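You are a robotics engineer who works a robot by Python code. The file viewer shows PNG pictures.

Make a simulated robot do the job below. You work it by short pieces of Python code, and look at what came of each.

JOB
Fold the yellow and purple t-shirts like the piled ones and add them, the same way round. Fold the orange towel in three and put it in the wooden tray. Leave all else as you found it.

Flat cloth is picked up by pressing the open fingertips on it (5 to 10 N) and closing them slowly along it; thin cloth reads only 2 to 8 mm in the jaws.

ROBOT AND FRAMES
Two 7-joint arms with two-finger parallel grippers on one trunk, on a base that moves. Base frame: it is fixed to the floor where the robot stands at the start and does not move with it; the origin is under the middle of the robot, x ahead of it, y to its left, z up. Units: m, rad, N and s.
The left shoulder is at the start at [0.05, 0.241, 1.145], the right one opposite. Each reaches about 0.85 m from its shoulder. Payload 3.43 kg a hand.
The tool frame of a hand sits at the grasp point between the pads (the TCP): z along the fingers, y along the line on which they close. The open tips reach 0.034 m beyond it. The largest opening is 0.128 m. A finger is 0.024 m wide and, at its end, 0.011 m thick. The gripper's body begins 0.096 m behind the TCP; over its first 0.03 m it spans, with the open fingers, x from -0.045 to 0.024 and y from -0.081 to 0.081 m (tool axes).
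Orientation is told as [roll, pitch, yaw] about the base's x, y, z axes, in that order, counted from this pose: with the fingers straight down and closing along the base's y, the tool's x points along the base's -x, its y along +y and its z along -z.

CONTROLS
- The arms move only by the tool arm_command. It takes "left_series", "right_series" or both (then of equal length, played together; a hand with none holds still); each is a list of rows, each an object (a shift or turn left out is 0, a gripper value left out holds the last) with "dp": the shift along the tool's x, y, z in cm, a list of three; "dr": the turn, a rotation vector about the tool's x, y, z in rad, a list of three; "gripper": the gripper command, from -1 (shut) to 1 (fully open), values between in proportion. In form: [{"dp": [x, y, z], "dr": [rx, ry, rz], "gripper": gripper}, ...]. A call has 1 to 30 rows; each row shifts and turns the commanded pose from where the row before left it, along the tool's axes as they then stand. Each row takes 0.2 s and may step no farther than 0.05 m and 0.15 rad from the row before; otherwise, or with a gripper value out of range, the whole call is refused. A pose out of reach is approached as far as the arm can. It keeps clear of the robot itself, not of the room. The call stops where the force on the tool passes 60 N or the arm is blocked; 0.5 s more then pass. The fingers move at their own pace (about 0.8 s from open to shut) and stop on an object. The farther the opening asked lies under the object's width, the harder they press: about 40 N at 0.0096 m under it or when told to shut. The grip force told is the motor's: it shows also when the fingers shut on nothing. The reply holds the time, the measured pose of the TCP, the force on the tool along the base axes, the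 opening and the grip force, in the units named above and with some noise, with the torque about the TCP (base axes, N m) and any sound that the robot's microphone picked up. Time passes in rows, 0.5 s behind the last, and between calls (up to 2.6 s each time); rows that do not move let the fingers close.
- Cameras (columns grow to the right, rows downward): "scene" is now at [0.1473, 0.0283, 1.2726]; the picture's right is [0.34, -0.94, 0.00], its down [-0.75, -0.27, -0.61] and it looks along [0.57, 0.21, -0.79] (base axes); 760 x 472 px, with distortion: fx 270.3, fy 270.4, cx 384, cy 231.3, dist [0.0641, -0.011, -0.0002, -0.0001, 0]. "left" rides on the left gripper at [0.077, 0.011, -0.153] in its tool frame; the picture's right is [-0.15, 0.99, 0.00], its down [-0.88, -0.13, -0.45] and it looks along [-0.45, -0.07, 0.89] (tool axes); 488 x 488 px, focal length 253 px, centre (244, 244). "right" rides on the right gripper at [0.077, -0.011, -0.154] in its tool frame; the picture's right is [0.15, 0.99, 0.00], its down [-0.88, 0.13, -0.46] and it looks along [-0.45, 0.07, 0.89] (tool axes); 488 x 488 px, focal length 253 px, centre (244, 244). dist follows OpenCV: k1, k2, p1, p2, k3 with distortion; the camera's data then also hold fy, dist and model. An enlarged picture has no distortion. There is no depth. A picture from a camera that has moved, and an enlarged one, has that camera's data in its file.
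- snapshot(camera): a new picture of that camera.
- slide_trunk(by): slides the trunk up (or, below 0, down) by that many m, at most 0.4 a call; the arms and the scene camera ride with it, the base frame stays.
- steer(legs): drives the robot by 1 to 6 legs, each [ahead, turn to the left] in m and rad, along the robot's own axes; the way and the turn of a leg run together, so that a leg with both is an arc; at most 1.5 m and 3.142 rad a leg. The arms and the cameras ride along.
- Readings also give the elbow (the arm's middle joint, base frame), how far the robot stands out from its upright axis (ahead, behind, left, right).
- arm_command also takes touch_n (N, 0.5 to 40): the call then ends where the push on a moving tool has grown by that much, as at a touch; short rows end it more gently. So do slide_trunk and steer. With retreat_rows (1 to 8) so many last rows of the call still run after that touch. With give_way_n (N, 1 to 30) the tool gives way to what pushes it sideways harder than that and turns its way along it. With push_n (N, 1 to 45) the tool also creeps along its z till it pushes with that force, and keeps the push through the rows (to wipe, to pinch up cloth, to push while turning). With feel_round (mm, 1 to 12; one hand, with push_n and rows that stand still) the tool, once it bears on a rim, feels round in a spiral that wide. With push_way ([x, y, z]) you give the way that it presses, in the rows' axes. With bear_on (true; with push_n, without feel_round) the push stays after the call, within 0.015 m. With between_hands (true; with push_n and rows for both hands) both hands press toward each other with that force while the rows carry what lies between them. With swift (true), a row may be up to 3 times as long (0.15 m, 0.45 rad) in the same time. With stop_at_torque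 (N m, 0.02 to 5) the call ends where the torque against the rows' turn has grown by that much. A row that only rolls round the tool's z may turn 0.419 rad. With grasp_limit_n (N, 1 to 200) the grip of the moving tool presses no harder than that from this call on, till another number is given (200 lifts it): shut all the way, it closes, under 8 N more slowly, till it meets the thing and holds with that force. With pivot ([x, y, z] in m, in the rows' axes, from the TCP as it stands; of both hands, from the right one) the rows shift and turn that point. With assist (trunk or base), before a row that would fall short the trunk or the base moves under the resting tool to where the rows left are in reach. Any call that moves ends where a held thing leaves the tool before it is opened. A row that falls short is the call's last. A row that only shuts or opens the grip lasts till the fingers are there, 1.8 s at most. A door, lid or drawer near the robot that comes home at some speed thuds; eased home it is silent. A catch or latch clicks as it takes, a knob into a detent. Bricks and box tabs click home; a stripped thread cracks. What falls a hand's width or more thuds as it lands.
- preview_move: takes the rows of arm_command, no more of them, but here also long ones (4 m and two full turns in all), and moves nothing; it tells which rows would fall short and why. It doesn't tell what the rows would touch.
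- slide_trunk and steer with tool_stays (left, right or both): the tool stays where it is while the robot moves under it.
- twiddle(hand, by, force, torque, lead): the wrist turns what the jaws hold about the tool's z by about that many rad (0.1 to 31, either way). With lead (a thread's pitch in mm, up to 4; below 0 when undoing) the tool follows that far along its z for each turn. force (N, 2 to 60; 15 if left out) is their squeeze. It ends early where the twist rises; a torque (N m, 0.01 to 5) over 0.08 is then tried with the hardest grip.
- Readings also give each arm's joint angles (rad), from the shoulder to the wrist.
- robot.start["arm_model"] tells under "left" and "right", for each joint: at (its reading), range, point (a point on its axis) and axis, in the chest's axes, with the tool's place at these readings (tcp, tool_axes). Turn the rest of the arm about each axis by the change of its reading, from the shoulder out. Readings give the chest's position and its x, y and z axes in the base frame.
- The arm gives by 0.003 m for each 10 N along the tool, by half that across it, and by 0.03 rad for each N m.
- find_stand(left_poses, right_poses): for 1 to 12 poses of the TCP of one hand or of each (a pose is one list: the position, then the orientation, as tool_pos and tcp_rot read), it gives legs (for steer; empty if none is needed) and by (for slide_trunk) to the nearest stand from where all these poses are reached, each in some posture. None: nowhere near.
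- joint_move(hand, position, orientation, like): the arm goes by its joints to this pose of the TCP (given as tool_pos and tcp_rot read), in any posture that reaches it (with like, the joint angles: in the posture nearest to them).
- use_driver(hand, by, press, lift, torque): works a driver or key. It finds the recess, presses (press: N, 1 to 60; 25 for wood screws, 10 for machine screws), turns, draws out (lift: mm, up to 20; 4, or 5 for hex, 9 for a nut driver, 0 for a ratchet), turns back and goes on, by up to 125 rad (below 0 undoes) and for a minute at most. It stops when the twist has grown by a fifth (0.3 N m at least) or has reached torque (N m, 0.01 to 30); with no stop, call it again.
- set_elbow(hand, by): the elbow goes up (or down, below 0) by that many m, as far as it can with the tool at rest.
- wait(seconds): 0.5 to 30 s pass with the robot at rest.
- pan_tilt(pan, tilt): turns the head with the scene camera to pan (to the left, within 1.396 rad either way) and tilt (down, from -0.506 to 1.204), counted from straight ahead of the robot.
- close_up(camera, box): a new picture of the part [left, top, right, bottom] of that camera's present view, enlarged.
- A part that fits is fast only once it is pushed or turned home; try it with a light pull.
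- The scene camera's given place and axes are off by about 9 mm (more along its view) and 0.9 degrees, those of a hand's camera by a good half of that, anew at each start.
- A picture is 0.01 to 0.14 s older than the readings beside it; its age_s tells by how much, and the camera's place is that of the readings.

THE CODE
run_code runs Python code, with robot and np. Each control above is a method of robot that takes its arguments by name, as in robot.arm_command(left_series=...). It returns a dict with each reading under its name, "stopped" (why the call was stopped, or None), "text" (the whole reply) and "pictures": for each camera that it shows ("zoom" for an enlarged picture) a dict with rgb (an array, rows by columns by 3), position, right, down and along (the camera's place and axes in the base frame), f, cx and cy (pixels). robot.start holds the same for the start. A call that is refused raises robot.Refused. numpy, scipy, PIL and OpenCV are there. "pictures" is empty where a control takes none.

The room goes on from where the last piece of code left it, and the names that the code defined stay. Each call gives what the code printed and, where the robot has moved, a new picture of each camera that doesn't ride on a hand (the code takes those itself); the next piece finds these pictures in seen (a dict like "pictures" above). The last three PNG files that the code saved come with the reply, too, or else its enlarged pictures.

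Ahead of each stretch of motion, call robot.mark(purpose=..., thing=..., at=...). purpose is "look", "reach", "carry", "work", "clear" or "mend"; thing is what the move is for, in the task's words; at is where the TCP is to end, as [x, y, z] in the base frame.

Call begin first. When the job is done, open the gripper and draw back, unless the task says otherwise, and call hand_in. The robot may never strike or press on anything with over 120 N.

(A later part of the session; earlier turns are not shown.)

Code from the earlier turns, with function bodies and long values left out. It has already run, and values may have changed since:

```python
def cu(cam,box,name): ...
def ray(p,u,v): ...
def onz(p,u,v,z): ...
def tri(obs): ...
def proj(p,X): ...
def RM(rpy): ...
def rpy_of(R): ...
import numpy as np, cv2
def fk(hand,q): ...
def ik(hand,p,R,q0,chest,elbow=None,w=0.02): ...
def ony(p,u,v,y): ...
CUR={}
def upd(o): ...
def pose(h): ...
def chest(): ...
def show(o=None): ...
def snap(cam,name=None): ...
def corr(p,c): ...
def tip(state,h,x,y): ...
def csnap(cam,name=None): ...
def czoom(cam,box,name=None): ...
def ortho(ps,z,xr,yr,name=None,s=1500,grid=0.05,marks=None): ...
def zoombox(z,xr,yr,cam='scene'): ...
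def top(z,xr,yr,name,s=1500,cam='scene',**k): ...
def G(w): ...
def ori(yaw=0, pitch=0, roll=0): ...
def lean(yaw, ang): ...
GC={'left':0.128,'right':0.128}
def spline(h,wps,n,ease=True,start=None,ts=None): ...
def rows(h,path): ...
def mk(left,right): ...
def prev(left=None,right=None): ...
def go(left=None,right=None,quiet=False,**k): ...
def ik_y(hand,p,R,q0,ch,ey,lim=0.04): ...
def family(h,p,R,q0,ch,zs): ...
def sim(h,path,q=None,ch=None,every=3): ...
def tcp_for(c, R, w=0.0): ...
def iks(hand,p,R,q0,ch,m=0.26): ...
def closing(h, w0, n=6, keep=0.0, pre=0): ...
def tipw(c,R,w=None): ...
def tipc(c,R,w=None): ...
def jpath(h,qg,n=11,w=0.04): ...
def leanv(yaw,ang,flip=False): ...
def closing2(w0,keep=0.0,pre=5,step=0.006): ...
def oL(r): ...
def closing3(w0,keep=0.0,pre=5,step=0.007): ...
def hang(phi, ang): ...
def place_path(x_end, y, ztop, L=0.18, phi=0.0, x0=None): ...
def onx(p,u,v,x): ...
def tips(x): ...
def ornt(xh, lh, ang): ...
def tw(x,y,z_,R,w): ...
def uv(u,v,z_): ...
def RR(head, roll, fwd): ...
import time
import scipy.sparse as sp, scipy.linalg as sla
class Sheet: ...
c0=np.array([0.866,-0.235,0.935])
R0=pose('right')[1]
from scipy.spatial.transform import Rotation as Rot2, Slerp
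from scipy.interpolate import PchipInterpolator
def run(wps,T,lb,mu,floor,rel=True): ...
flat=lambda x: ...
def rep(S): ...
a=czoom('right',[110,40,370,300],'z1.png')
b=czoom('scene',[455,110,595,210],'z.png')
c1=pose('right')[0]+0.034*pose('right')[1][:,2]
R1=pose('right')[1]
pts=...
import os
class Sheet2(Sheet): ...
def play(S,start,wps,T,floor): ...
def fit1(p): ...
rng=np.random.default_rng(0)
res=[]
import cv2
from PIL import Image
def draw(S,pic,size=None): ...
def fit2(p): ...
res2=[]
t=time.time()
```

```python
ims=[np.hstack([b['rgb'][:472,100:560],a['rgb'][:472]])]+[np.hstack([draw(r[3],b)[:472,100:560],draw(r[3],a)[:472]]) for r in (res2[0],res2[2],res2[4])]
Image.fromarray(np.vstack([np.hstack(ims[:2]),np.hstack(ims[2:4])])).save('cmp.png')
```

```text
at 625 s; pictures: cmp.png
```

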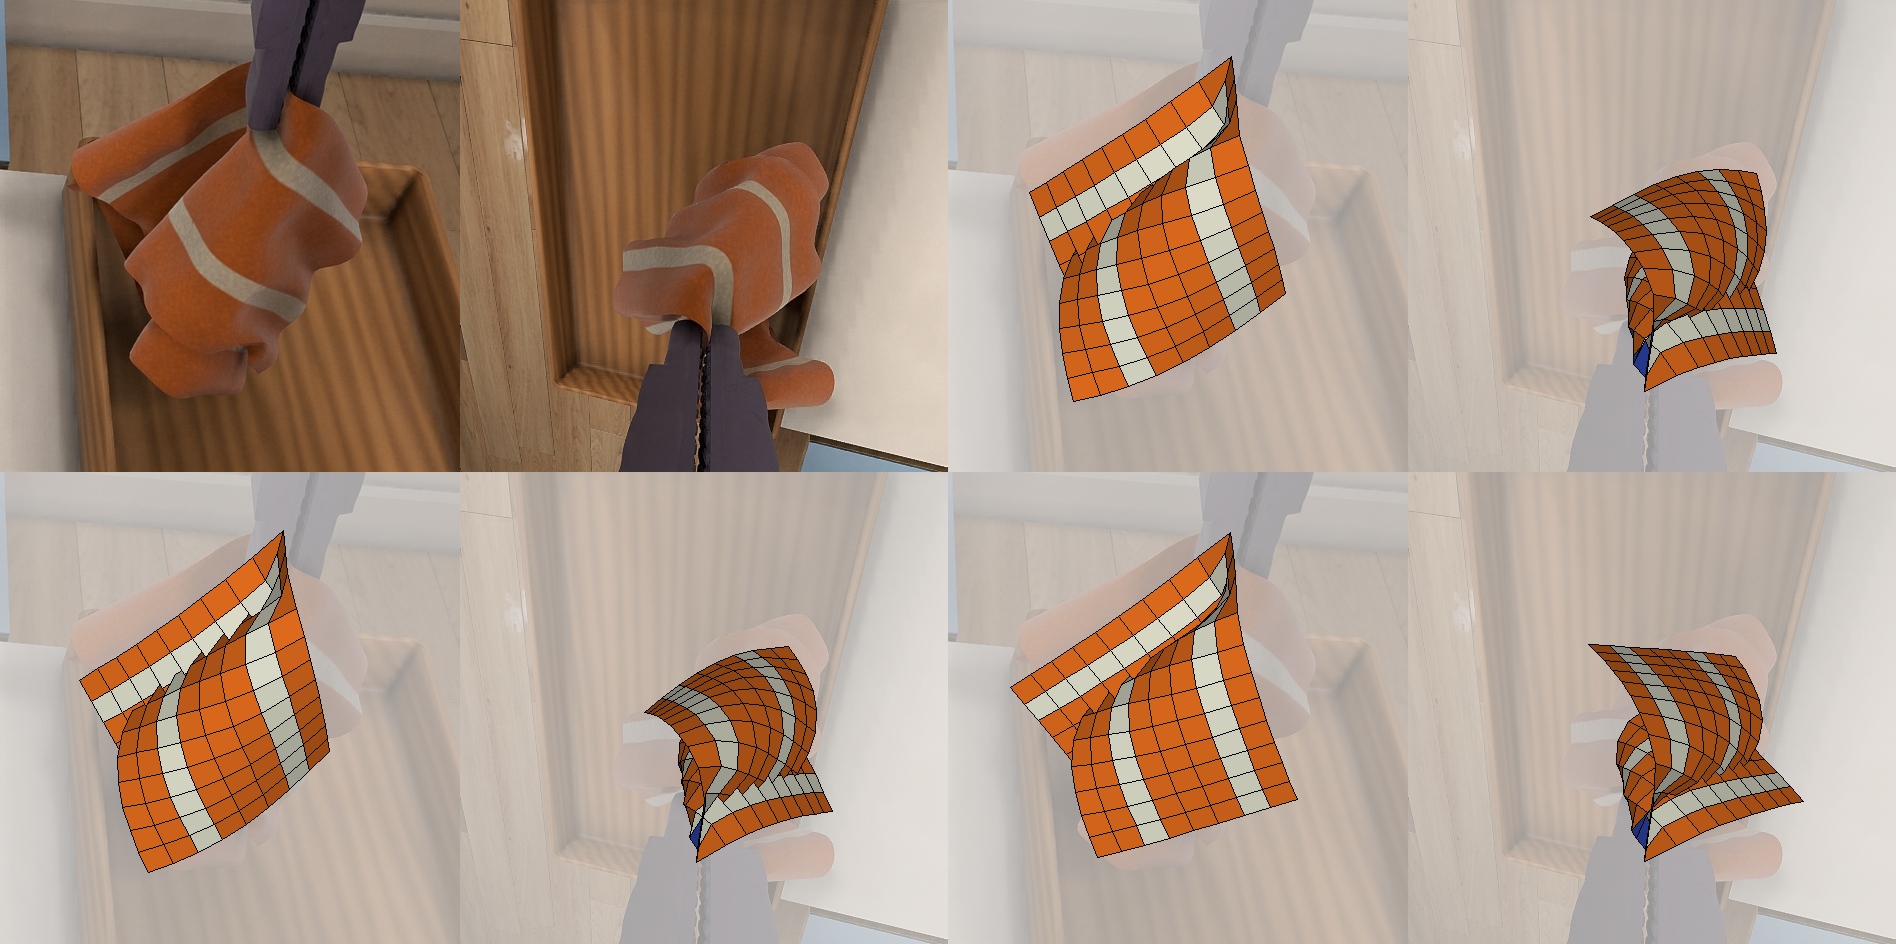

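```python
import copy, multiprocessing as mp
from scipy.spatial import cKDTree
def step3(s,c,R,floor,damp=6.0):
    dt=s.dt; x0=s.x; y=x0+dt*s.v*(1-damp*dt); y[:,2]-=dt*dt*9.81; x=y; y2=y/dt**2
    s.cnt=getattr(s,'cnt',0)+1
    if s.cnt%4==1:
        pr=cKDTree(x0).query_pairs(0.015,output_type='ndarray')
        s.pr=pr[np.abs(s.uv[pr[:,0]]-s.uv[pr[:,1]]).max(1)>0.02]
    if len(s.pr):
        i,j=s.pr.T; d=y[i]-y[j]; m=np.sqrt((d*d).sum(1))+1e-9; pen=np.maximum(0.011-m,0); n=d/m[:,None]
        fn=pen*0.5/dt**2; dv=(s.v[i]-s.v[j]); dv-=(dv*n).sum(1)[:,None]*n; sp_=np.sqrt((dv*dv).sum(1))+1e-9
        F=n*fn[:,None]-dv*(np.minimum(0.5*fn,0.2*sp_/dt)/sp_)[:,None]
        np.add.at(y2,i,F); np.add.at(y2,j,-F)
    if c is not None: y2[s.pin]+=1e7*s.pinpos(c,R); Ai=s.Ai
    else: Ai=s.Af
    kl=s.l0*s.ks
    for it in range(4):
        d=s.D@x; d*=(kl/np.sqrt((d*d).sum(1)))[:,None]
        x=Ai@(y2+s.DT@d+s.f)
        if floor is not None:
            pen=floor(x)-x[:,2]
            fn=np.maximum(s.f[:,2]+np.minimum(pen,0.003)/dt**2,0)
            ft=s.f[:,:2]-(x-x0)[:,:2]/dt**2; m=np.sqrt((ft*ft).sum(1))+1e-12
            s.f[:,:2]=ft*np.minimum(1,s.mu*fn/m)[:,None]; s.f[:,2]=fn
    s.v=(x-x0)/dt; s.x=x
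Sheet2.step=step3
PM=[dict(W=0.10,sh=6e4,l0=0.014,l1=0.028,lv=0.021,lt=0.014),dict(W=0.095,sh=5e4,l0=0.018,l1=0.022,lv=0.02,lt=0.012),dict(W=0.10,sh=8e4,l0=0.017,l1=0.03,lv=0.03,lt=0.018),dict(W=0.095,sh=6e4,l0=0.02,l1=0.024,lv=0.022,lt=0.016)]
MOD=[]
for p,mu in zip(PM,(0.5,0.8,0.7,0.4)):
    e,S=fit1(p); S.mu=mu; MOD.append(S); print(e,S.x[S.I[0,0]]-c1,S.x[S.I[-1,0]]-c1)
def RY(yaw,roll,fwd): 
    return RR(yaw,roll,fwd) if abs(roll)+abs(fwd)>1e-6 else RR(yaw,1e-4,0)
ZS=[0.945,0.895,0.85,0.80]
def wps_of(v):
    v=v.reshape(4,5); P=c1[:2]+np.cumsum(v[:,:2],0)
    return [([P[k,0],P[k,1],ZS[k]],RY(v[k,2],v[k,3],v[k,4])) for k in range(4)]
def score(S):
    I=S.I; X=S.x.reshape(S.nx,S.ny,3); n=np.cross(X[1:,1:]-X[:-1,:-1],X[:-1,1:]-X[1:,:-1]); n/=np.linalg.norm(n,axis=2)[...,None]
    span=np.linalg.norm(X[-1].mean(0)-X[0].mean(0)); ends=min(n[:3,:,2].mean(),n[-3:,:,2].mean())
    return n[...,2].mean(),span,ends
def simpath(S0,v):
    S=copy.copy(S0); S.f=S0.f.copy()
    play(S,(c1,R1),wps_of(v),[0.9,1.7,2.5,3.3],flat)
    for k in range(70): S.step(None,None,flat)
    return S
def ev(v):
    r=np.array([score(simpath(S,v)) for S in MOD]); return (r[:,0]+r[:,1]/0.245+0.5*r[:,2]).mean()/2.5
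t=time.time(); v0=np.array([[0,0,0,0,0.1],[0,-0.03,0,0,0.1],[0,-0.04,0,0.2,0.1],[0,-0.04,0,0.4,0.1]],float).ravel(); print(ev(v0),time.time()-t)
cem=dict(m=v0.copy(),s=np.array([[0,0,0.7,0.4,0.3]]+[[0.04,0.04,0.6,0.35,0.3]]*3,float).ravel(),log=[])
lo=np.array([[0,0,-1.5,-0.7,-0.5]]+[[-0.09,-0.09,-1.5,-0.7,-0.5]]*3,float).ravel(); hi=np.array([[0,0,1.3,0.8,0.6]]+[[0.09,0.09,1.3,0.8,0.6]]*3,float).ravel()
def gen(n=30):
    V=np.clip(cem['m']+cem['s']*rng.standard_normal((n,20)),lo,hi); sc=[ev(v) for v in V]
    cem['log']+=list(zip(sc,V)); cem['log'].sort(key=lambda z:-z[0]); E=np.array([z[1] for z in cem['log'][:8]])
    cem['m']=E.mean(0); cem['s']=0.6*cem['s']+0.4*E.std(0); print([round(z[0],2) for z in cem['log'][:8]],round(np.mean(sc),2))
gen(24); print(time.time()-t)
```

```text
[0.019 0.071 0.03  0.04  0.04  0.147] [-0.039 -0.072 -0.074] [-0.03  -0.062 -0.073]
[0.018 0.076 0.029 0.037 0.043 0.145] [-0.033 -0.071 -0.077] [-0.026 -0.062 -0.077]
[0.021 0.078 0.029 0.049 0.039 0.153] [-0.053 -0.071 -0.07 ] [-0.042 -0.061 -0.068]
[0.019 0.077 0.029 0.042 0.042 0.148] [-0.041 -0.072 -0.075] [-0.032 -0.062 -0.074]
-0.09948390817970952 0.9593045711517334
[np.float64(0.48), np.float64(0.26), np.float64(0.21), np.float64(0.12), np.float64(0.09), np.float64(0.09), np.float64(0.05), np.float64(0.04)] 0.03
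23.902565479278564
at 625 s; pictures: none, as the robot has not moved
```

```python
MOD=[]
for r,mu in zip((res2[0],res2[2],res2[4],res2[1]),(0.5,0.8,0.7,0.4)):
    S=copy.copy(r[3]); S.f=S.f.copy(); S.mu=mu
    for k in range(150): S.step(c1,R1,None)
    MOD.append(S); print(S.x[S.I[0,0]]-c1,S.x[S.I[-1,0]]-c1,S.x[S.I[0,-1]]-c1,S.x[S.I[-1,-1]]-c1)
cem=dict(m=v0.copy(),s=np.array([[0,0,0.7,0.4,0.3]]+[[0.04,0.04,0.6,0.35,0.3]]*3,float).ravel(),log=[])
print(ev(v0)); gen(50)
```

```text
[-0.033 -0.053 -0.082] [ 0.034  0.056 -0.084] [-0.044  0.03  -0.141] [-0.029 -0.007 -0.137]
[-0.019 -0.058 -0.085] [ 0.032  0.052 -0.088] [-0.039  0.016 -0.142] [-0.019 -0.012 -0.139]
[-0.058 -0.048 -0.082] [ 0.033  0.057 -0.085] [-0.036  0.019 -0.136] [-0.018  0.001 -0.132]
[-0.034 -0.057 -0.081] [ 0.05   0.056 -0.08 ] [-0.039  0.02  -0.145] [-0.011  0.003 -0.143]
0.6531341189451465
[np.float64(0.64), np.float64(0.63), np.float64(0.62), np.float64(0.61), np.float64(0.59), np.float64(0.59), np.float64(0.57), np.float64(0.55)] 0.26
at 625 s; pictures: none, as the robot has not moved
```

```python
gen(26); gen(26)
```

```text
[np.float64(0.65), np.float64(0.64), np.float64(0.63), np.float64(0.63), np.float64(0.62), np.float64(0.62), np.float64(0.61), np.float64(0.61)] 0.5
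[np.float64(0.71), np.float64(0.69), np.float64(0.67), np.float64(0.67), np.float64(0.66), np.float64(0.66), np.float64(0.65), np.float64(0.65)] 0.59
at 625 s; pictures: none, as the robot has not moved
```

```python
gen(26); gen(26); print(cem['m'].reshape(4,5)); print(cem['s'].reshape(4,5))
```

```text
[np.float64(0.71), np.float64(0.71), np.float64(0.69), np.float64(0.68), np.float64(0.68), np.float64(0.68), np.float64(0.67), np.float64(0.67)] 0.59
[np.float64(0.71), np.float64(0.71), np.float64(0.7), np.float64(0.69), np.float64(0.68), np.float64(0.68), np.float64(0.68), np.float64(0.68)] 0.57
[[ 0.     0.    -0.603 -0.339 -0.042]
 [-0.04  -0.064 -0.201  0.189 -0.04 ]
 [ 0.058 -0.06   0.239 -0.022  0.077]
 [-0.07  -0.046  0.143  0.434  0.008]]
[[0.    0.    0.432 0.138 0.194]
 [0.03  0.028 0.403 0.238 0.241]
 [0.026 0.023 0.365 0.225 0.233]
 [0.036 0.017 0.602 0.207 0.234]]
at 625 s; pictures: none, as the robot has not moved
```

```python
def plan(S,c):
    img=np.full((300,300,3),235,np.uint8); P=np.c_[150-(S.x[:,1]-c[1])*1000,150-(S.x[:,0]-c[0])*1000]; I=S.I; qs=[]
    for i in range(S.nx-1):
        for j in range(S.ny-1):
            q=[I[i,j],I[i+1,j],I[i+1,j+1],I[i,j+1]]; X=S.x[q]; n=np.cross(X[2]-X[0],X[3]-X[1]); n/=np.linalg.norm(n); qs.append((X[:,2].mean(),q,n[2],j,i))
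    for _,q,s_,j,i in sorted(qs,key=lambda z:z[0]):
        col=np.array((230,110,30) if s_>0 else (60,90,220))*(0.45+0.55*abs(s_))
        if j==0 and s_>0: col=np.array((230,230,210))
        if i==0: col=np.array((30,180,60))
        if i==S.nx-2: col=np.array((200,30,160))
        cv2.fillPoly(img,[P[q].astype(np.int32)],tuple(int(v) for v in col)); cv2.polylines(img,[P[q].astype(np.int32)],True,(0,0,0),1)
    return img
def sheetpic(vs,name):
    rows=[]
    for v in vs:
        Ss=[simpath(S,v) for S in MOD]; rows.append(np.hstack([plan(S,S.x.mean(0)) for S in Ss])); print(np.round([score(S) for S in Ss],2).tolist())
    Image.fromarray(np.vstack(rows)).save(name)
sheetpic([v0,cem['log'][0][1],cem['log'][1][1],cem['m']],'cmp.png')
```

```text
[[0.69, 0.11, 0.94], [0.62, 0.08, 0.94], [0.73, 0.13, 0.97], [0.71, 0.13, 0.99]]
[[0.7, 0.13, 0.97], [0.71, 0.11, 0.97], [0.75, 0.14, 0.99], [0.78, 0.15, 1.0]]
[[0.7, 0.14, 0.97], [0.69, 0.11, 0.97], [0.74, 0.14, 0.99], [0.75, 0.15, 0.99]]
[[0.66, 0.12, 0.97], [0.66, 0.1, 0.97], [0.73, 0.14, 0.99], [0.76, 0.15, 1.0]]
at 625 s; pictures: cmp.png
```

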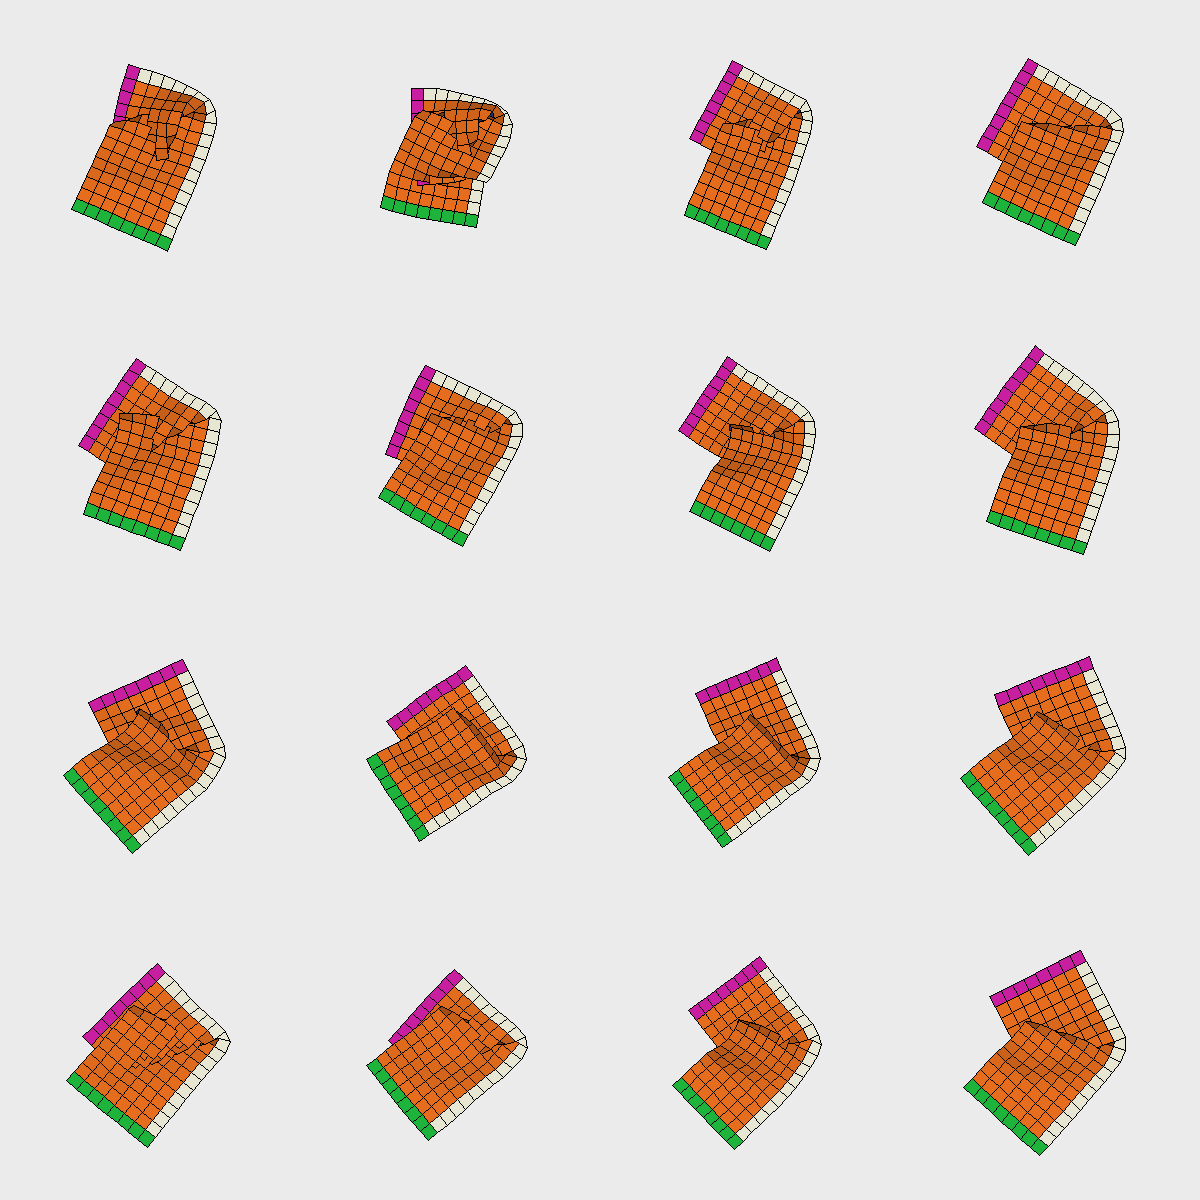

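```python
def mkv(P,O):
    P=np.array(P); d=np.diff(np.vstack([c1[:2],P]),axis=0); return np.c_[d,np.array(O)].ravel()
VS=[mkv([[0.866,-0.245],[0.866,-0.275],[0.866,-0.31],[0.866,-0.345]],[[0,-0.2,0.15],[0,0,0.15],[0,0.2,0.15],[0,0.4,0.2]]),
    mkv([[0.80,-0.25],[0.825,-0.28],[0.845,-0.31],[0.86,-0.345]],[[0,-0.2,0.0],[0,0,0.0],[0,0.2,0.1],[0,0.4,0.2]]),
    mkv([[0.84,-0.245],[0.85,-0.275],[0.855,-0.31],[0.86,-0.345]],[[-0.6,-0.25,0.1],[-0.3,0,0.1],[0,0.2,0.1],[0.2,0.4,0.2]]),
    mkv([[0.82,-0.245],[0.86,-0.27],[0.89,-0.30],[0.86,-0.345]],[[0,-0.25,0.1],[0,0,0.1],[0,0.2,0.1],[0,0.4,0.2]]),
    mkv([[0.866,-0.245],[0.866,-0.275],[0.866,-0.31],[0.866,-0.345]],[[0,0.15,0.1],[0,0.15,0.15],[0,0.25,0.15],[0,0.4,0.2]])]
sheetpic(VS,'cmp.png')
```

```text
[[0.46, 0.06, 0.91], [0.72, 0.1, 0.88], [0.7, 0.11, 0.99], [0.65, 0.08, 0.95]]
[[0.63, 0.11, 0.96], [0.62, 0.08, 0.93], [0.67, 0.1, 0.97], [0.7, 0.09, 0.97]]
[[0.61, 0.06, 0.94], [0.64, 0.07, 0.96], [0.67, 0.1, 0.97], [0.73, 0.12, 0.98]]
[[0.66, 0.12, 0.95], [0.47, 0.08, 0.37], [0.7, 0.12, 0.98], [0.74, 0.11, 0.99]]
[[0.37, 0.08, 0.01], [0.24, 0.08, 0.3], [0.09, 0.02, -0.99], [0.15, 0.02, -0.57]]
at 625 s; pictures: cmp.png
```

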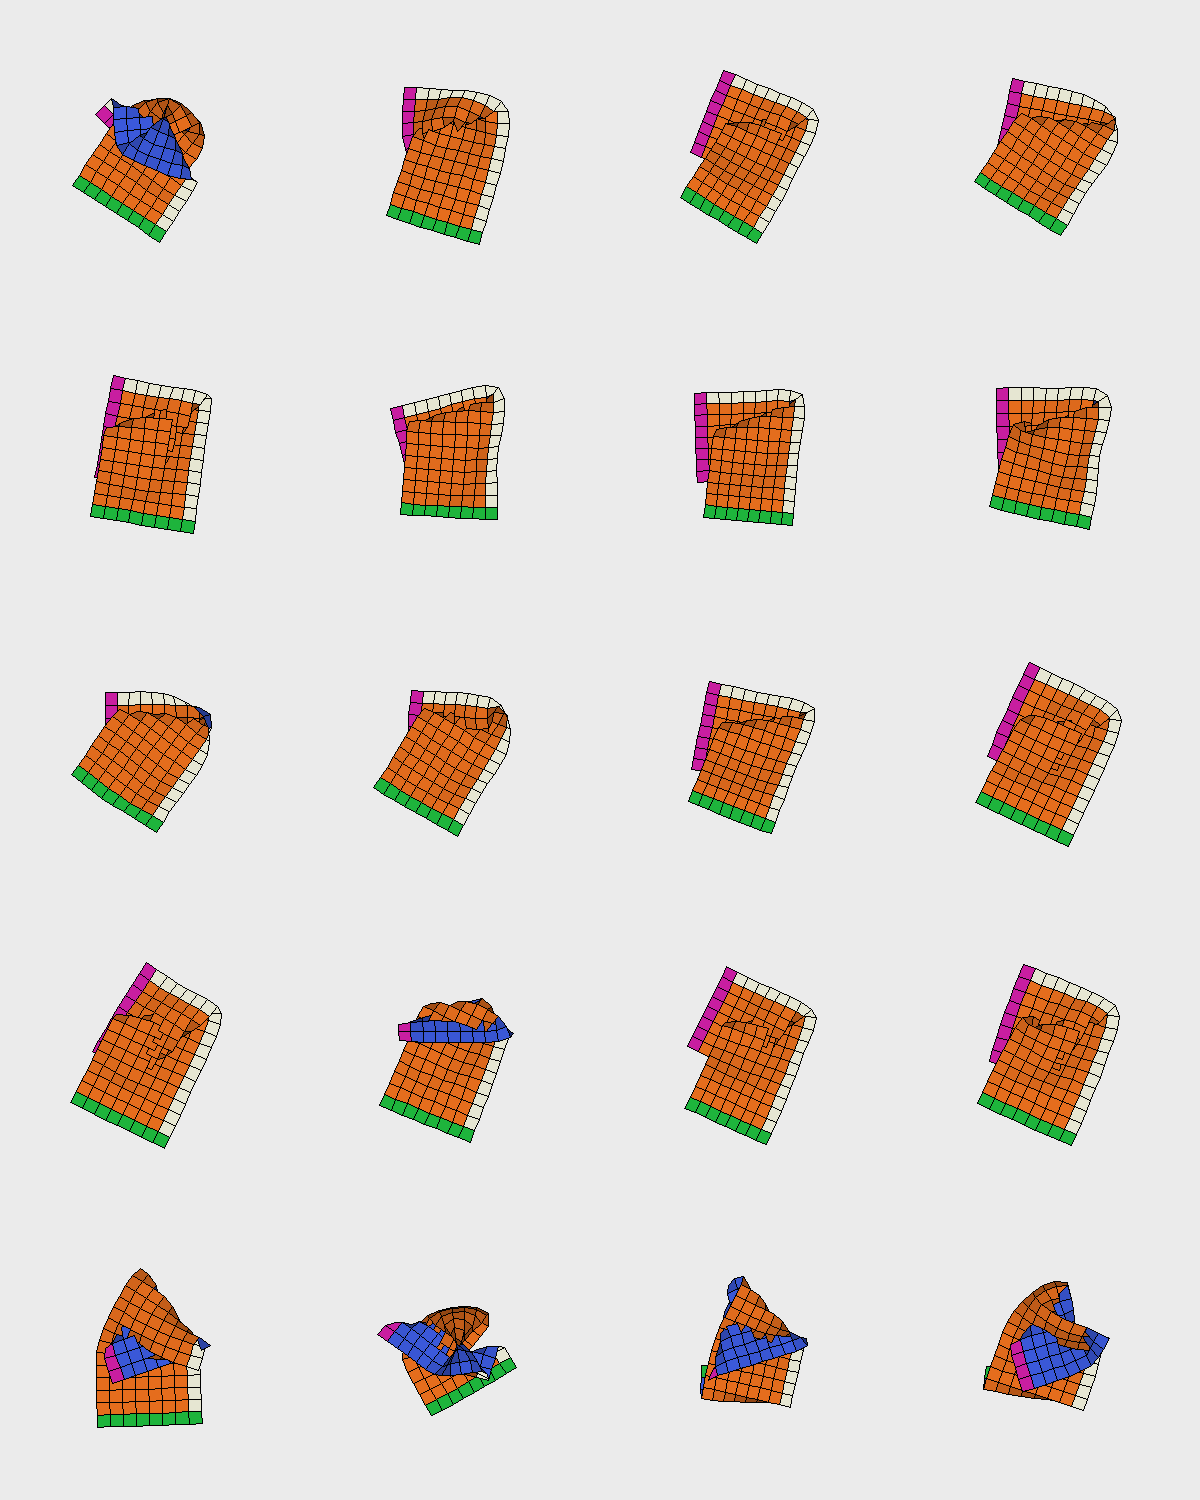

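```python
w=[tipc([0.874,-0.262,0.908],RR(0,-0.15,0.15),0.0),tipc([0.886,-0.292,0.868],RR(0,0.03,0.18),0.0)]
path=spline('right',w,9)
t=prev(right=path)
robot.mark(purpose='carry',thing='orange towel',at=[0.887,-0.357,0.834])
if 'every row' in t:
    o=go(right=path,quiet=True)
print(pose('right'))
a=czoom('right',[110,40,390,320],'z1.png'); b=czoom('scene',[455,130,605,240],'z.png')
```

```text
right_series 9 max step 1.38 0.044
every row is in reach
(array([ 0.879, -0.293,  0.901]), array([[-0.983, -0.002,  0.181],
       [ 0.005,  0.999,  0.036],
       [-0.181,  0.036, -0.983]]))
at 628 s; pictures: scene, z1.png, z.png
```

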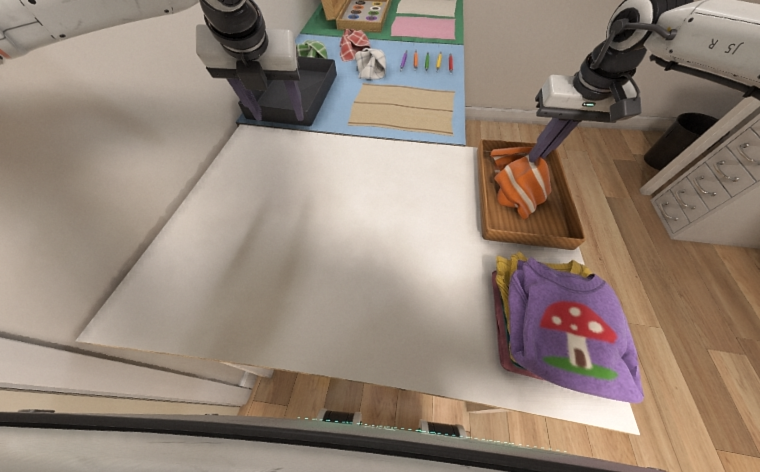

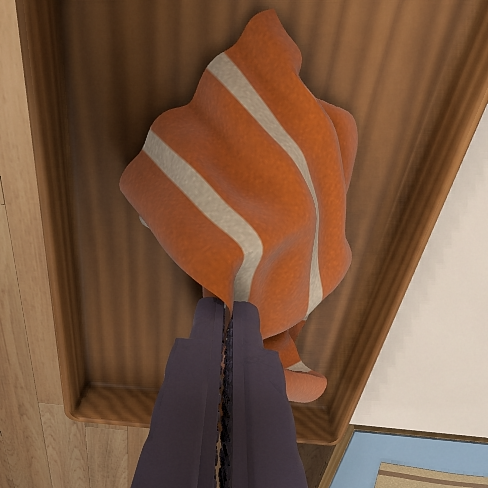

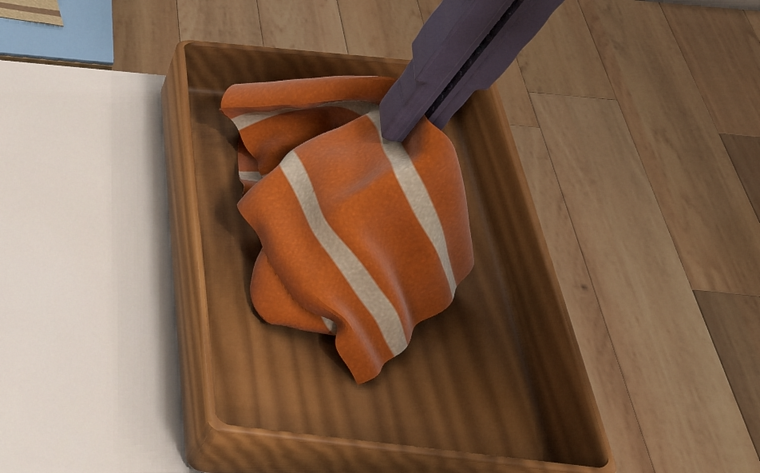

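```python
c2=pose('right')[0]+0.034*pose('right')[1][:,2]; R2=pose('right')[1]
pts={'flap corner':((270,12),(362,383)),'near stripe2 end':((213,62),(400,350)),'near stripe1 end':((148,140),(455,290)),'trail bulge':((350,115),(258,308)),'flap ridge':((352,258),(238,207)),
     'far hinge corner':((326,382),(228,90)),'far stripe1 end':((300,365),(240,122))}
for k,(u,v) in pts.items():
    X,e=tri([(a,*u),(b,*v)]); print(k,X,X-c2,np.round(e[0],4))
czoom('scene',[488,150,560,228],'z.png'); czoom('right',[165,35,335,205],'z1.png')
```

```text
flap corner [ 0.775 -0.288  0.783] [-0.111  0.003 -0.084] 0.0017
near stripe2 end [ 0.797 -0.31   0.787] [-0.089 -0.019 -0.08 ] 0.0009
near stripe1 end [ 0.83  -0.337  0.803] [-0.056 -0.045 -0.065] 0.0014
trail bulge [ 0.811 -0.239  0.789] [-0.075  0.052 -0.078] 0.0032
flap ridge [ 0.872 -0.225  0.807] [-0.014  0.067 -0.06 ] 0.0005
far hinge corner [ 0.949 -0.22   0.824] [ 0.063  0.072 -0.044] 0.0015
far stripe1 end [ 0.951 -0.234  0.802] [ 0.066  0.058 -0.065] 0.001
at 628 s; pictures: z.png, z1.png
```

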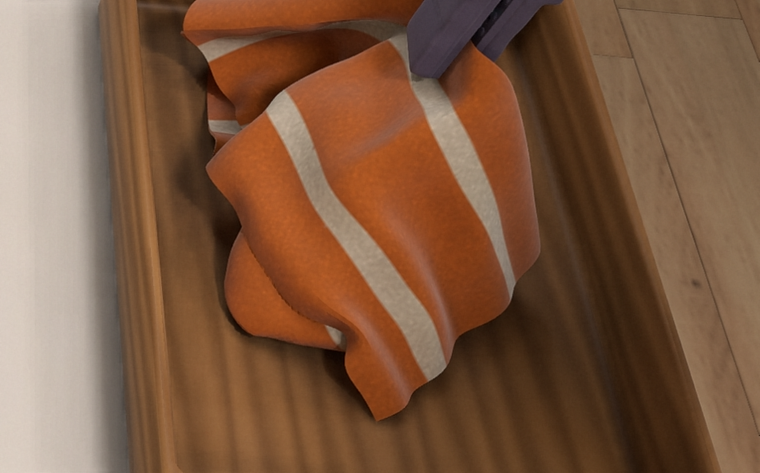

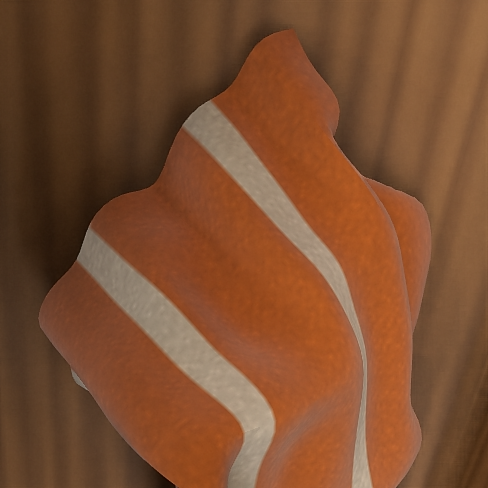

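```python
w=[tipc([0.920,-0.312,0.852],RR(0,0.15,0.32),0.0),tipc([0.950,-0.336,0.812],RR(0,0.30,0.45),0.0)]
path=spline('right',w,10)
t=prev(right=path)
robot.mark(purpose='carry',thing='orange towel',at=[0.936,-0.345,0.842])
if 'every row' in t:
    o=go(right=path,quiet=True)
print(pose('right'),CUR['right_ft_force'])
a=czoom('right',[110,0,410,300],'z1.png'); b=czoom('scene',[465,130,605,240],'z.png')
```

```text
right_series 10 max step 1.26 0.045
right hand would fall short: row 9, 10 (row 9: joint 7 at its end (1 is at the shoulder); short by 0.01 m and 0.035 rad; another posture of the arm reaches the last pose; with assist the robot looks for a place from which the rows are in reach)
(array([ 0.879, -0.293,  0.901]), array([[-0.983, -0.002,  0.181],
       [ 0.005,  0.999,  0.036],
       [-0.181,  0.036, -0.983]])) [0.6, -0.4, 0.0]
at 628 s; pictures: scene, z1.png, z.png
```

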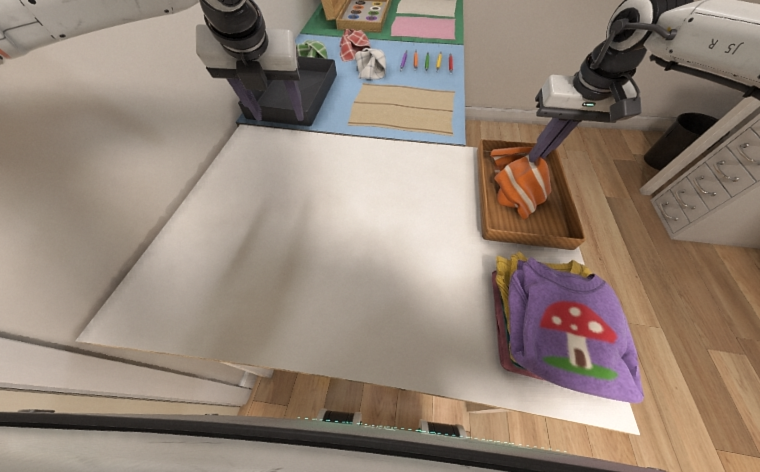

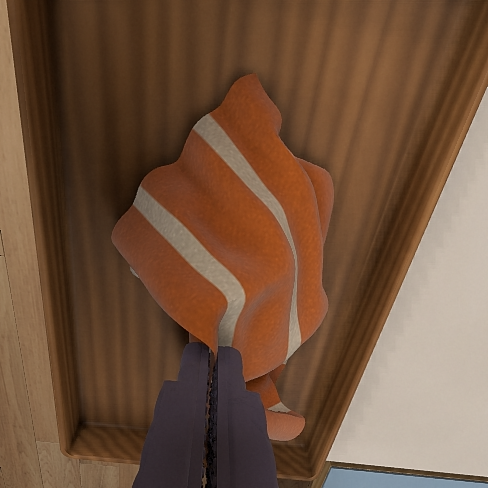

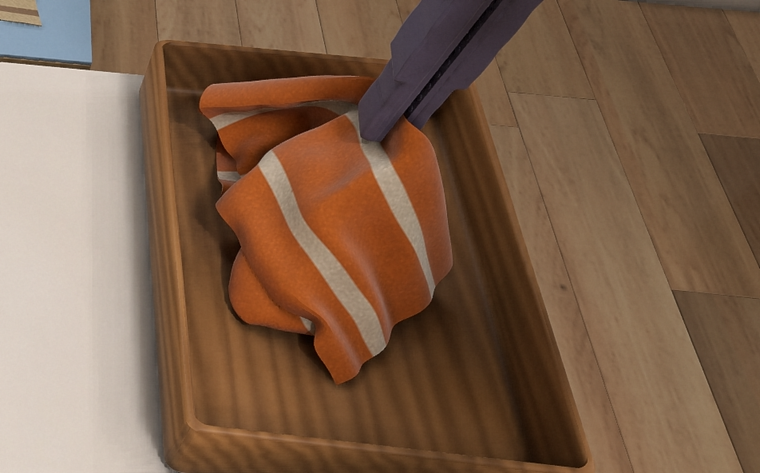

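```python
print(CUR['right_joint angles'],CUR['right_elbow'])
for hd in (-0.12,-0.2,-0.3):
    w=[tipc([0.920,-0.312,0.852],RR(hd/2,0.15,0.32),0.0),tipc([0.950,-0.336,0.812],RR(hd,0.30-hd*0.4,0.43),0.0)]
    path=spline('right',w,10)
    t=prev(right=path)
    if 'every row' in t: break
if 'every row' in t:
    o=go(right=path,quiet=True)
print(pose('right'),CUR['right_ft_force'],CUR['right_joint angles'],CUR['right_elbow'])
a=czoom('right',[110,0,410,300],'z1.png'); b=czoom('scene',[465,130,605,240],'z.png')
```

```text
[1.578, 0.503, -1.754, 0.892, -1.499, 1.255, -2.691] [0.559, -0.409, 1.171]
right_series 10 max step 1.25 0.048
every row is in reach
(array([ 0.935, -0.345,  0.841]), array([[-0.904,  0.05 ,  0.424],
       [ 0.174,  0.95 ,  0.258],
       [-0.39 ,  0.307, -0.868]])) [0.6, -1.1, -1.9] [1.342, 0.579, -1.562, 0.67, -1.347, 0.876, -2.985] [0.543, -0.431, 1.112]
at 630 s; pictures: scene, z1.png, z.png
```

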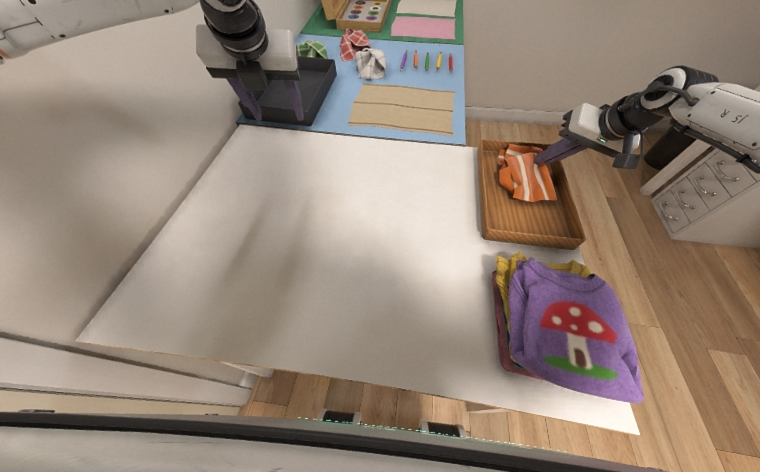

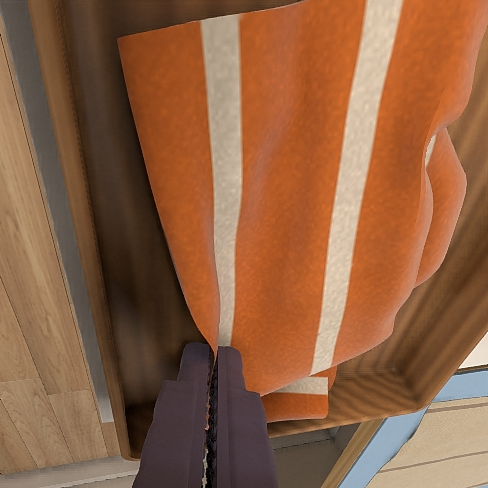

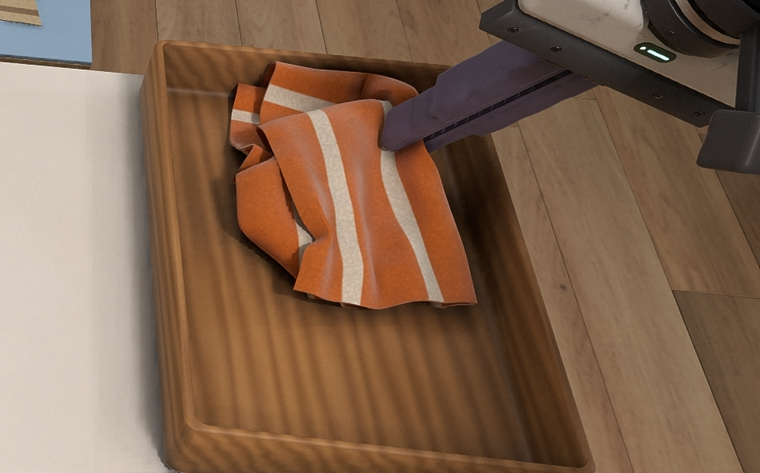

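```python
czoom('scene',[490,140,566,208],'z.png'); r=csnap('right','r.png'); top(0.793,(0.74,1.03),(-0.41,-0.17),'t.png',s=3000)
```

```text
at 630 s; pictures: z.png, r.png, t.png
```

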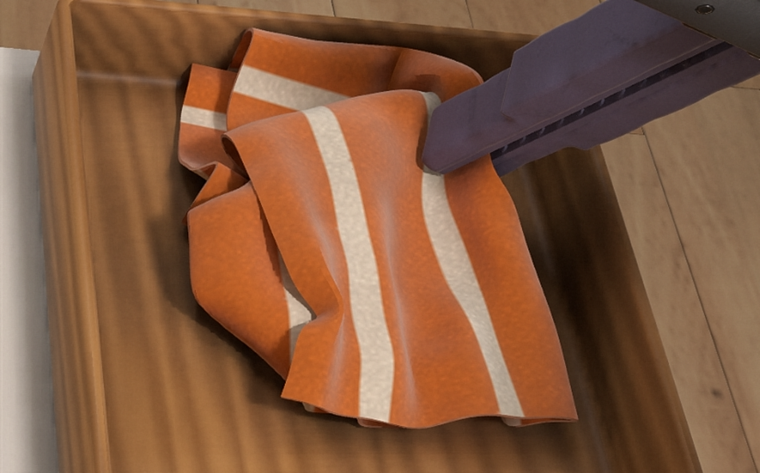

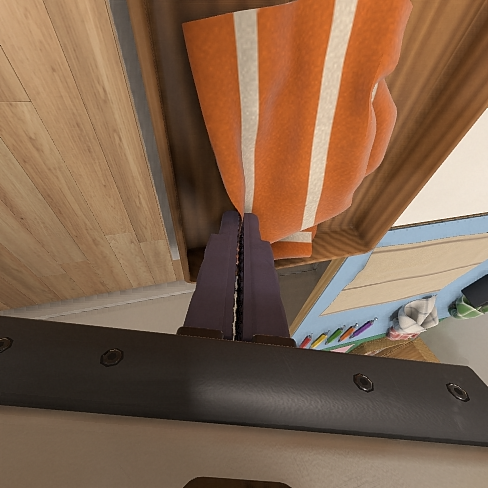

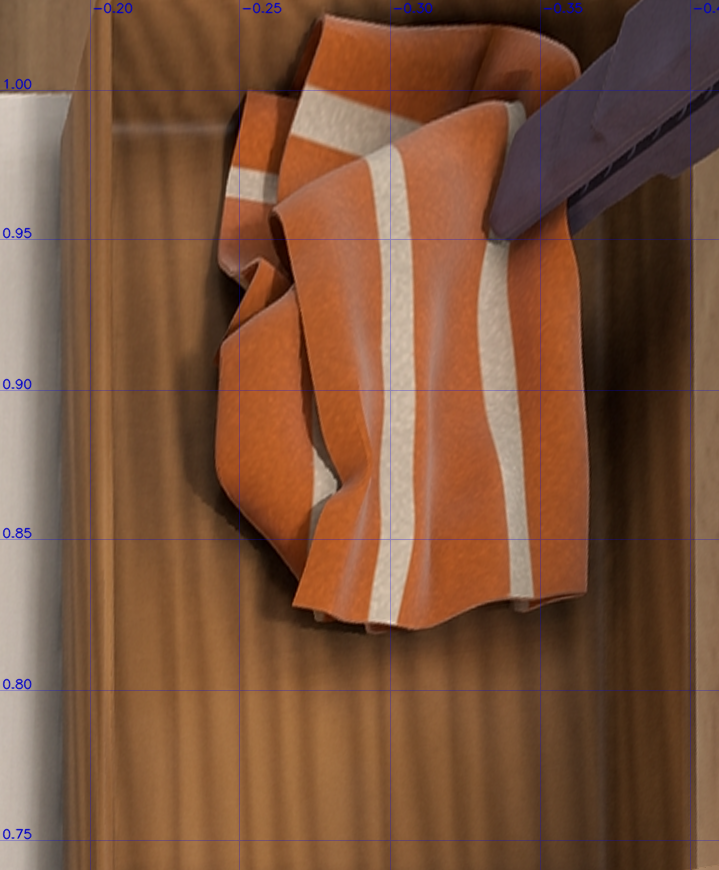

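```python
p,R=pose('right'); t0=p+0.034*R[:,2]
RP=ornt(np.pi/2,0.0,0.16)
robot.mark(purpose='mend',thing='orange towel',at=(np.array([0.838,-0.305,0.818])-0.034*RP[:,2]).round(3).tolist())
Rm=ornt(np.pi-0.75,0.3,0.36)
w=[tipc(t0+[-0.002,0,0.004],R,0.024),tipc(t0+[-0.018,0.002,0.034],RR(-0.25,0.3,0.40),0.034),tipc([0.875,-0.318,0.856],Rm,0.034),tipc([0.838,-0.305,0.818],RP,0.034)]
path=spline('right',w,22,ts=[0.16,0.36,0.62,1.0])
print(type(path),path[0])
for r_ in path[::2]: print(np.round(tips(r_),3) if not isinstance(tips(r_),tuple) else tips(r_), r_[2])
t=prev(right=path)
```

```text
<class 'list'> (array([ 0.935, -0.345,  0.841]), array([[-0.904,  0.05 ,  0.424],
       [ 0.174,  0.95 ,  0.258],
       [-0.39 ,  0.307, -0.868]]), np.float64(0.0038598797896318556))
[ 0.949 -0.337  0.811] 0.0038598797896318556
[ 0.949 -0.337  0.813] 0.014030803906836963
[ 0.947 -0.337  0.816] 0.024968820435762585
[ 0.94  -0.336  0.833] 0.029936889556724272
[ 0.927 -0.334  0.847] 0.034
[ 0.901 -0.326  0.853] 0.034
[ 0.876 -0.318  0.856] 0.034
[ 0.862 -0.314  0.853] 0.034
[ 0.85  -0.31   0.844] 0.034
[ 0.843 -0.308  0.833] 0.034
[ 0.839 -0.306  0.823] 0.034
right_series 22 max step 1.5 0.119
every row is in reach
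at 630 s; pictures: scene
```

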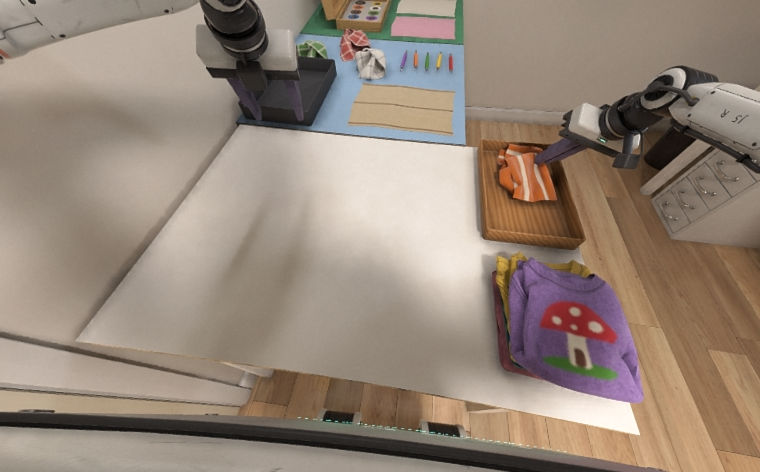

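```python
o=go(right=path,quiet=True)
print(pose('right'),CUR['right_ft_force'],CUR['right_joint angles'],CUR['right_elbow'])
r=csnap('right','r.png'); a=czoom('right',[130,60,370,300],'z1.png'); b=czoom('scene',[480,135,590,225],'z.png')
```

```text
(array([ 0.833, -0.304,  0.852]), array([[ 0.002,  0.986,  0.165],
       [ 1.   , -0.003,  0.002],
       [ 0.002,  0.165, -0.986]])) [-0.4, -1.1, -0.3] [1.525, 0.641, -1.803, 1.168, -1.597, 1.182, -0.96] [0.54, -0.448, 1.158]
at 635 s; pictures: scene, r.png, z1.png, z.png
```

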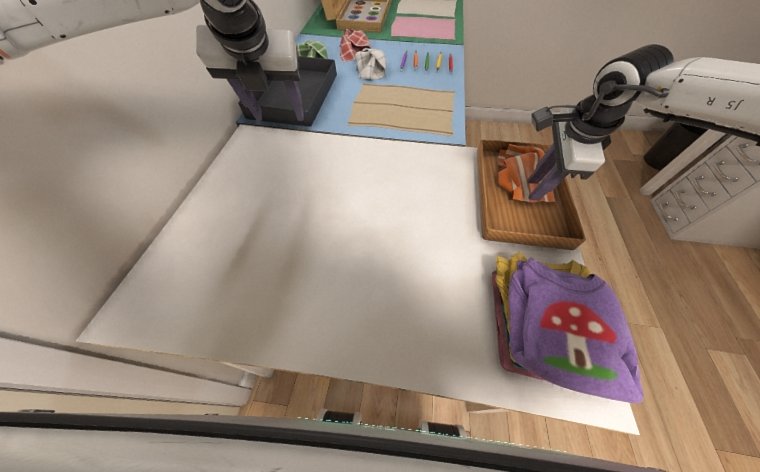

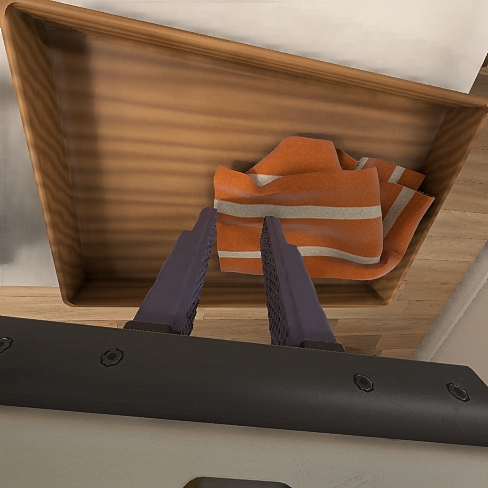

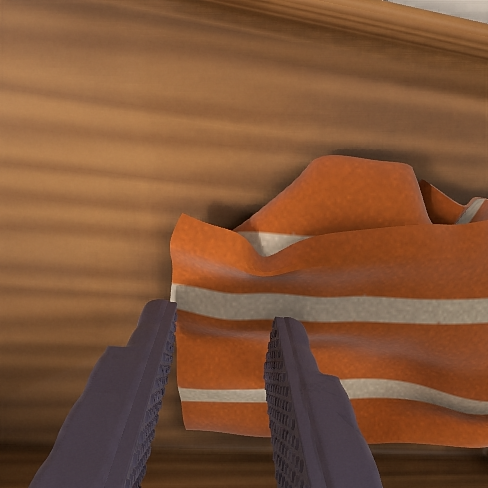

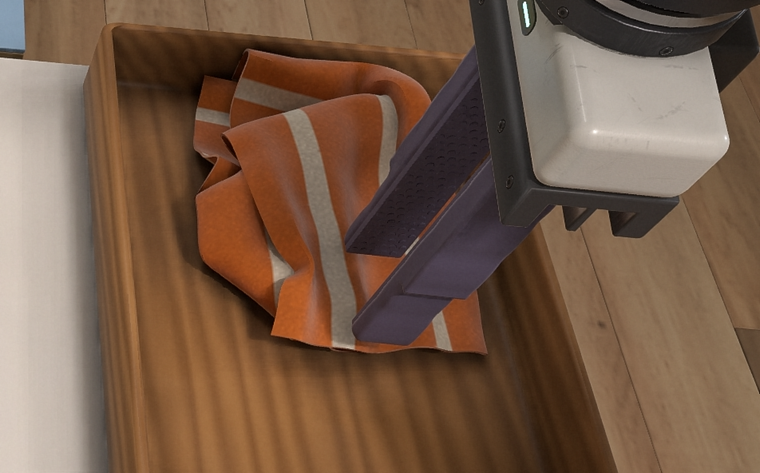

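```python
pts={'flap corner':((181,213),(271,336)),'stripe2 L':((171,284),(332,348)),'stripe1 L':((178,388),(438,351)),'hinge corner':((184,430),(487,354)),'trail':((318,156),(200,258))}
for k,(u,v) in pts.items():
    X,e=tri([(a,*u),(b,*v)]); print(k,X,np.round(e[0],4),'hand-cam only at z=.793',onz(a,*u,0.793))
czoom('scene',[508,180,560,212],'z.png'); czoom('right',[200,140,290,230],'z1.png')
```

```text
flap corner [ 0.821 -0.265  0.795] 0.0008 hand-cam only at z=.793 [ 0.821 -0.265  0.793]
stripe2 L [ 0.82  -0.293  0.792] 0.0004 hand-cam only at z=.793 [ 0.82  -0.292  0.793]
stripe1 L [ 0.828 -0.342  0.789] 0.0001 hand-cam only at z=.793 [ 0.828 -0.339  0.793]
hinge corner [ 0.834 -0.367  0.785] 0.0003 hand-cam only at z=.793 [ 0.833 -0.361  0.793]
trail [ 0.87  -0.239  0.791] 0.0011 hand-cam only at z=.793 [ 0.87  -0.238  0.793]
at 635 s; pictures: z.png, z1.png
```

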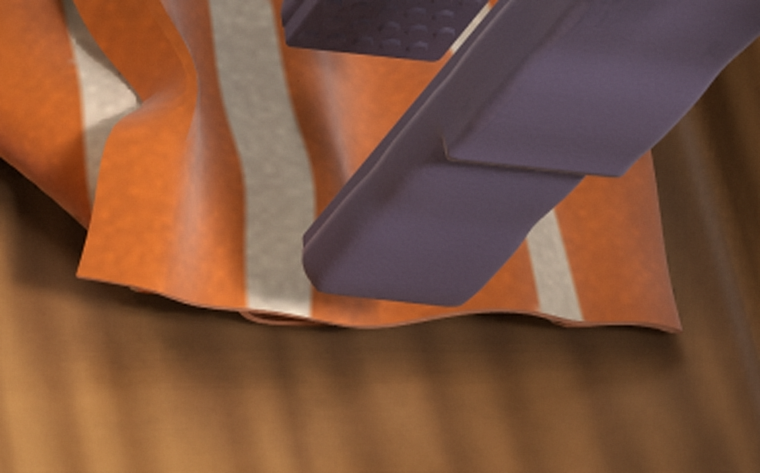

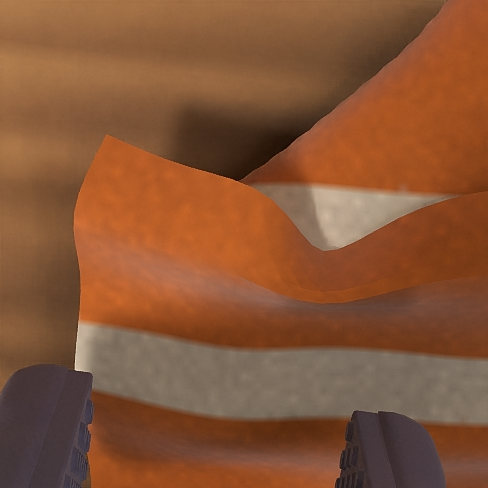

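```python
RP=ornt(np.pi/2,0.0,0.10)
robot.mark(purpose='mend',thing='orange towel',at=(np.array([0.834,-0.306,0.789])-0.034*RP[:,2]).round(3).tolist())
path=spline('right',[tipc([0.834,-0.306,0.800],RP,0.036)],4)
t=prev(right=path)
if 'every row' in t:
    o=go(right=path,quiet=True)
    R=pose('right')[1]
    o=robot.arm_command(right_series=closing2(0.036,0.0,pre=6),push_n=7.5,push_way=(R.T@np.array([0,0,-1.0])).tolist()); GC['right']=0.0; upd(o)
print(pose('right'),CUR['right_ft_force'],CUR['right_grip_width'])
r=csnap('right','r.png'); a=czoom('right',[150,80,350,280],'z1.png'); b=czoom('scene',[480,135,590,225],'z.png')
```

```text
right_series 4 max step 0.53 0.02
every row is in reach
(array([ 0.832, -0.305,  0.822]), array([[-0.004,  0.994,  0.107],
       [ 1.   ,  0.003,  0.003],
       [ 0.003,  0.107, -0.994]])) [-1.4, 0.3, 7.7] 0.0035
at 645 s; pictures: scene, r.png, z1.png, z.png
```

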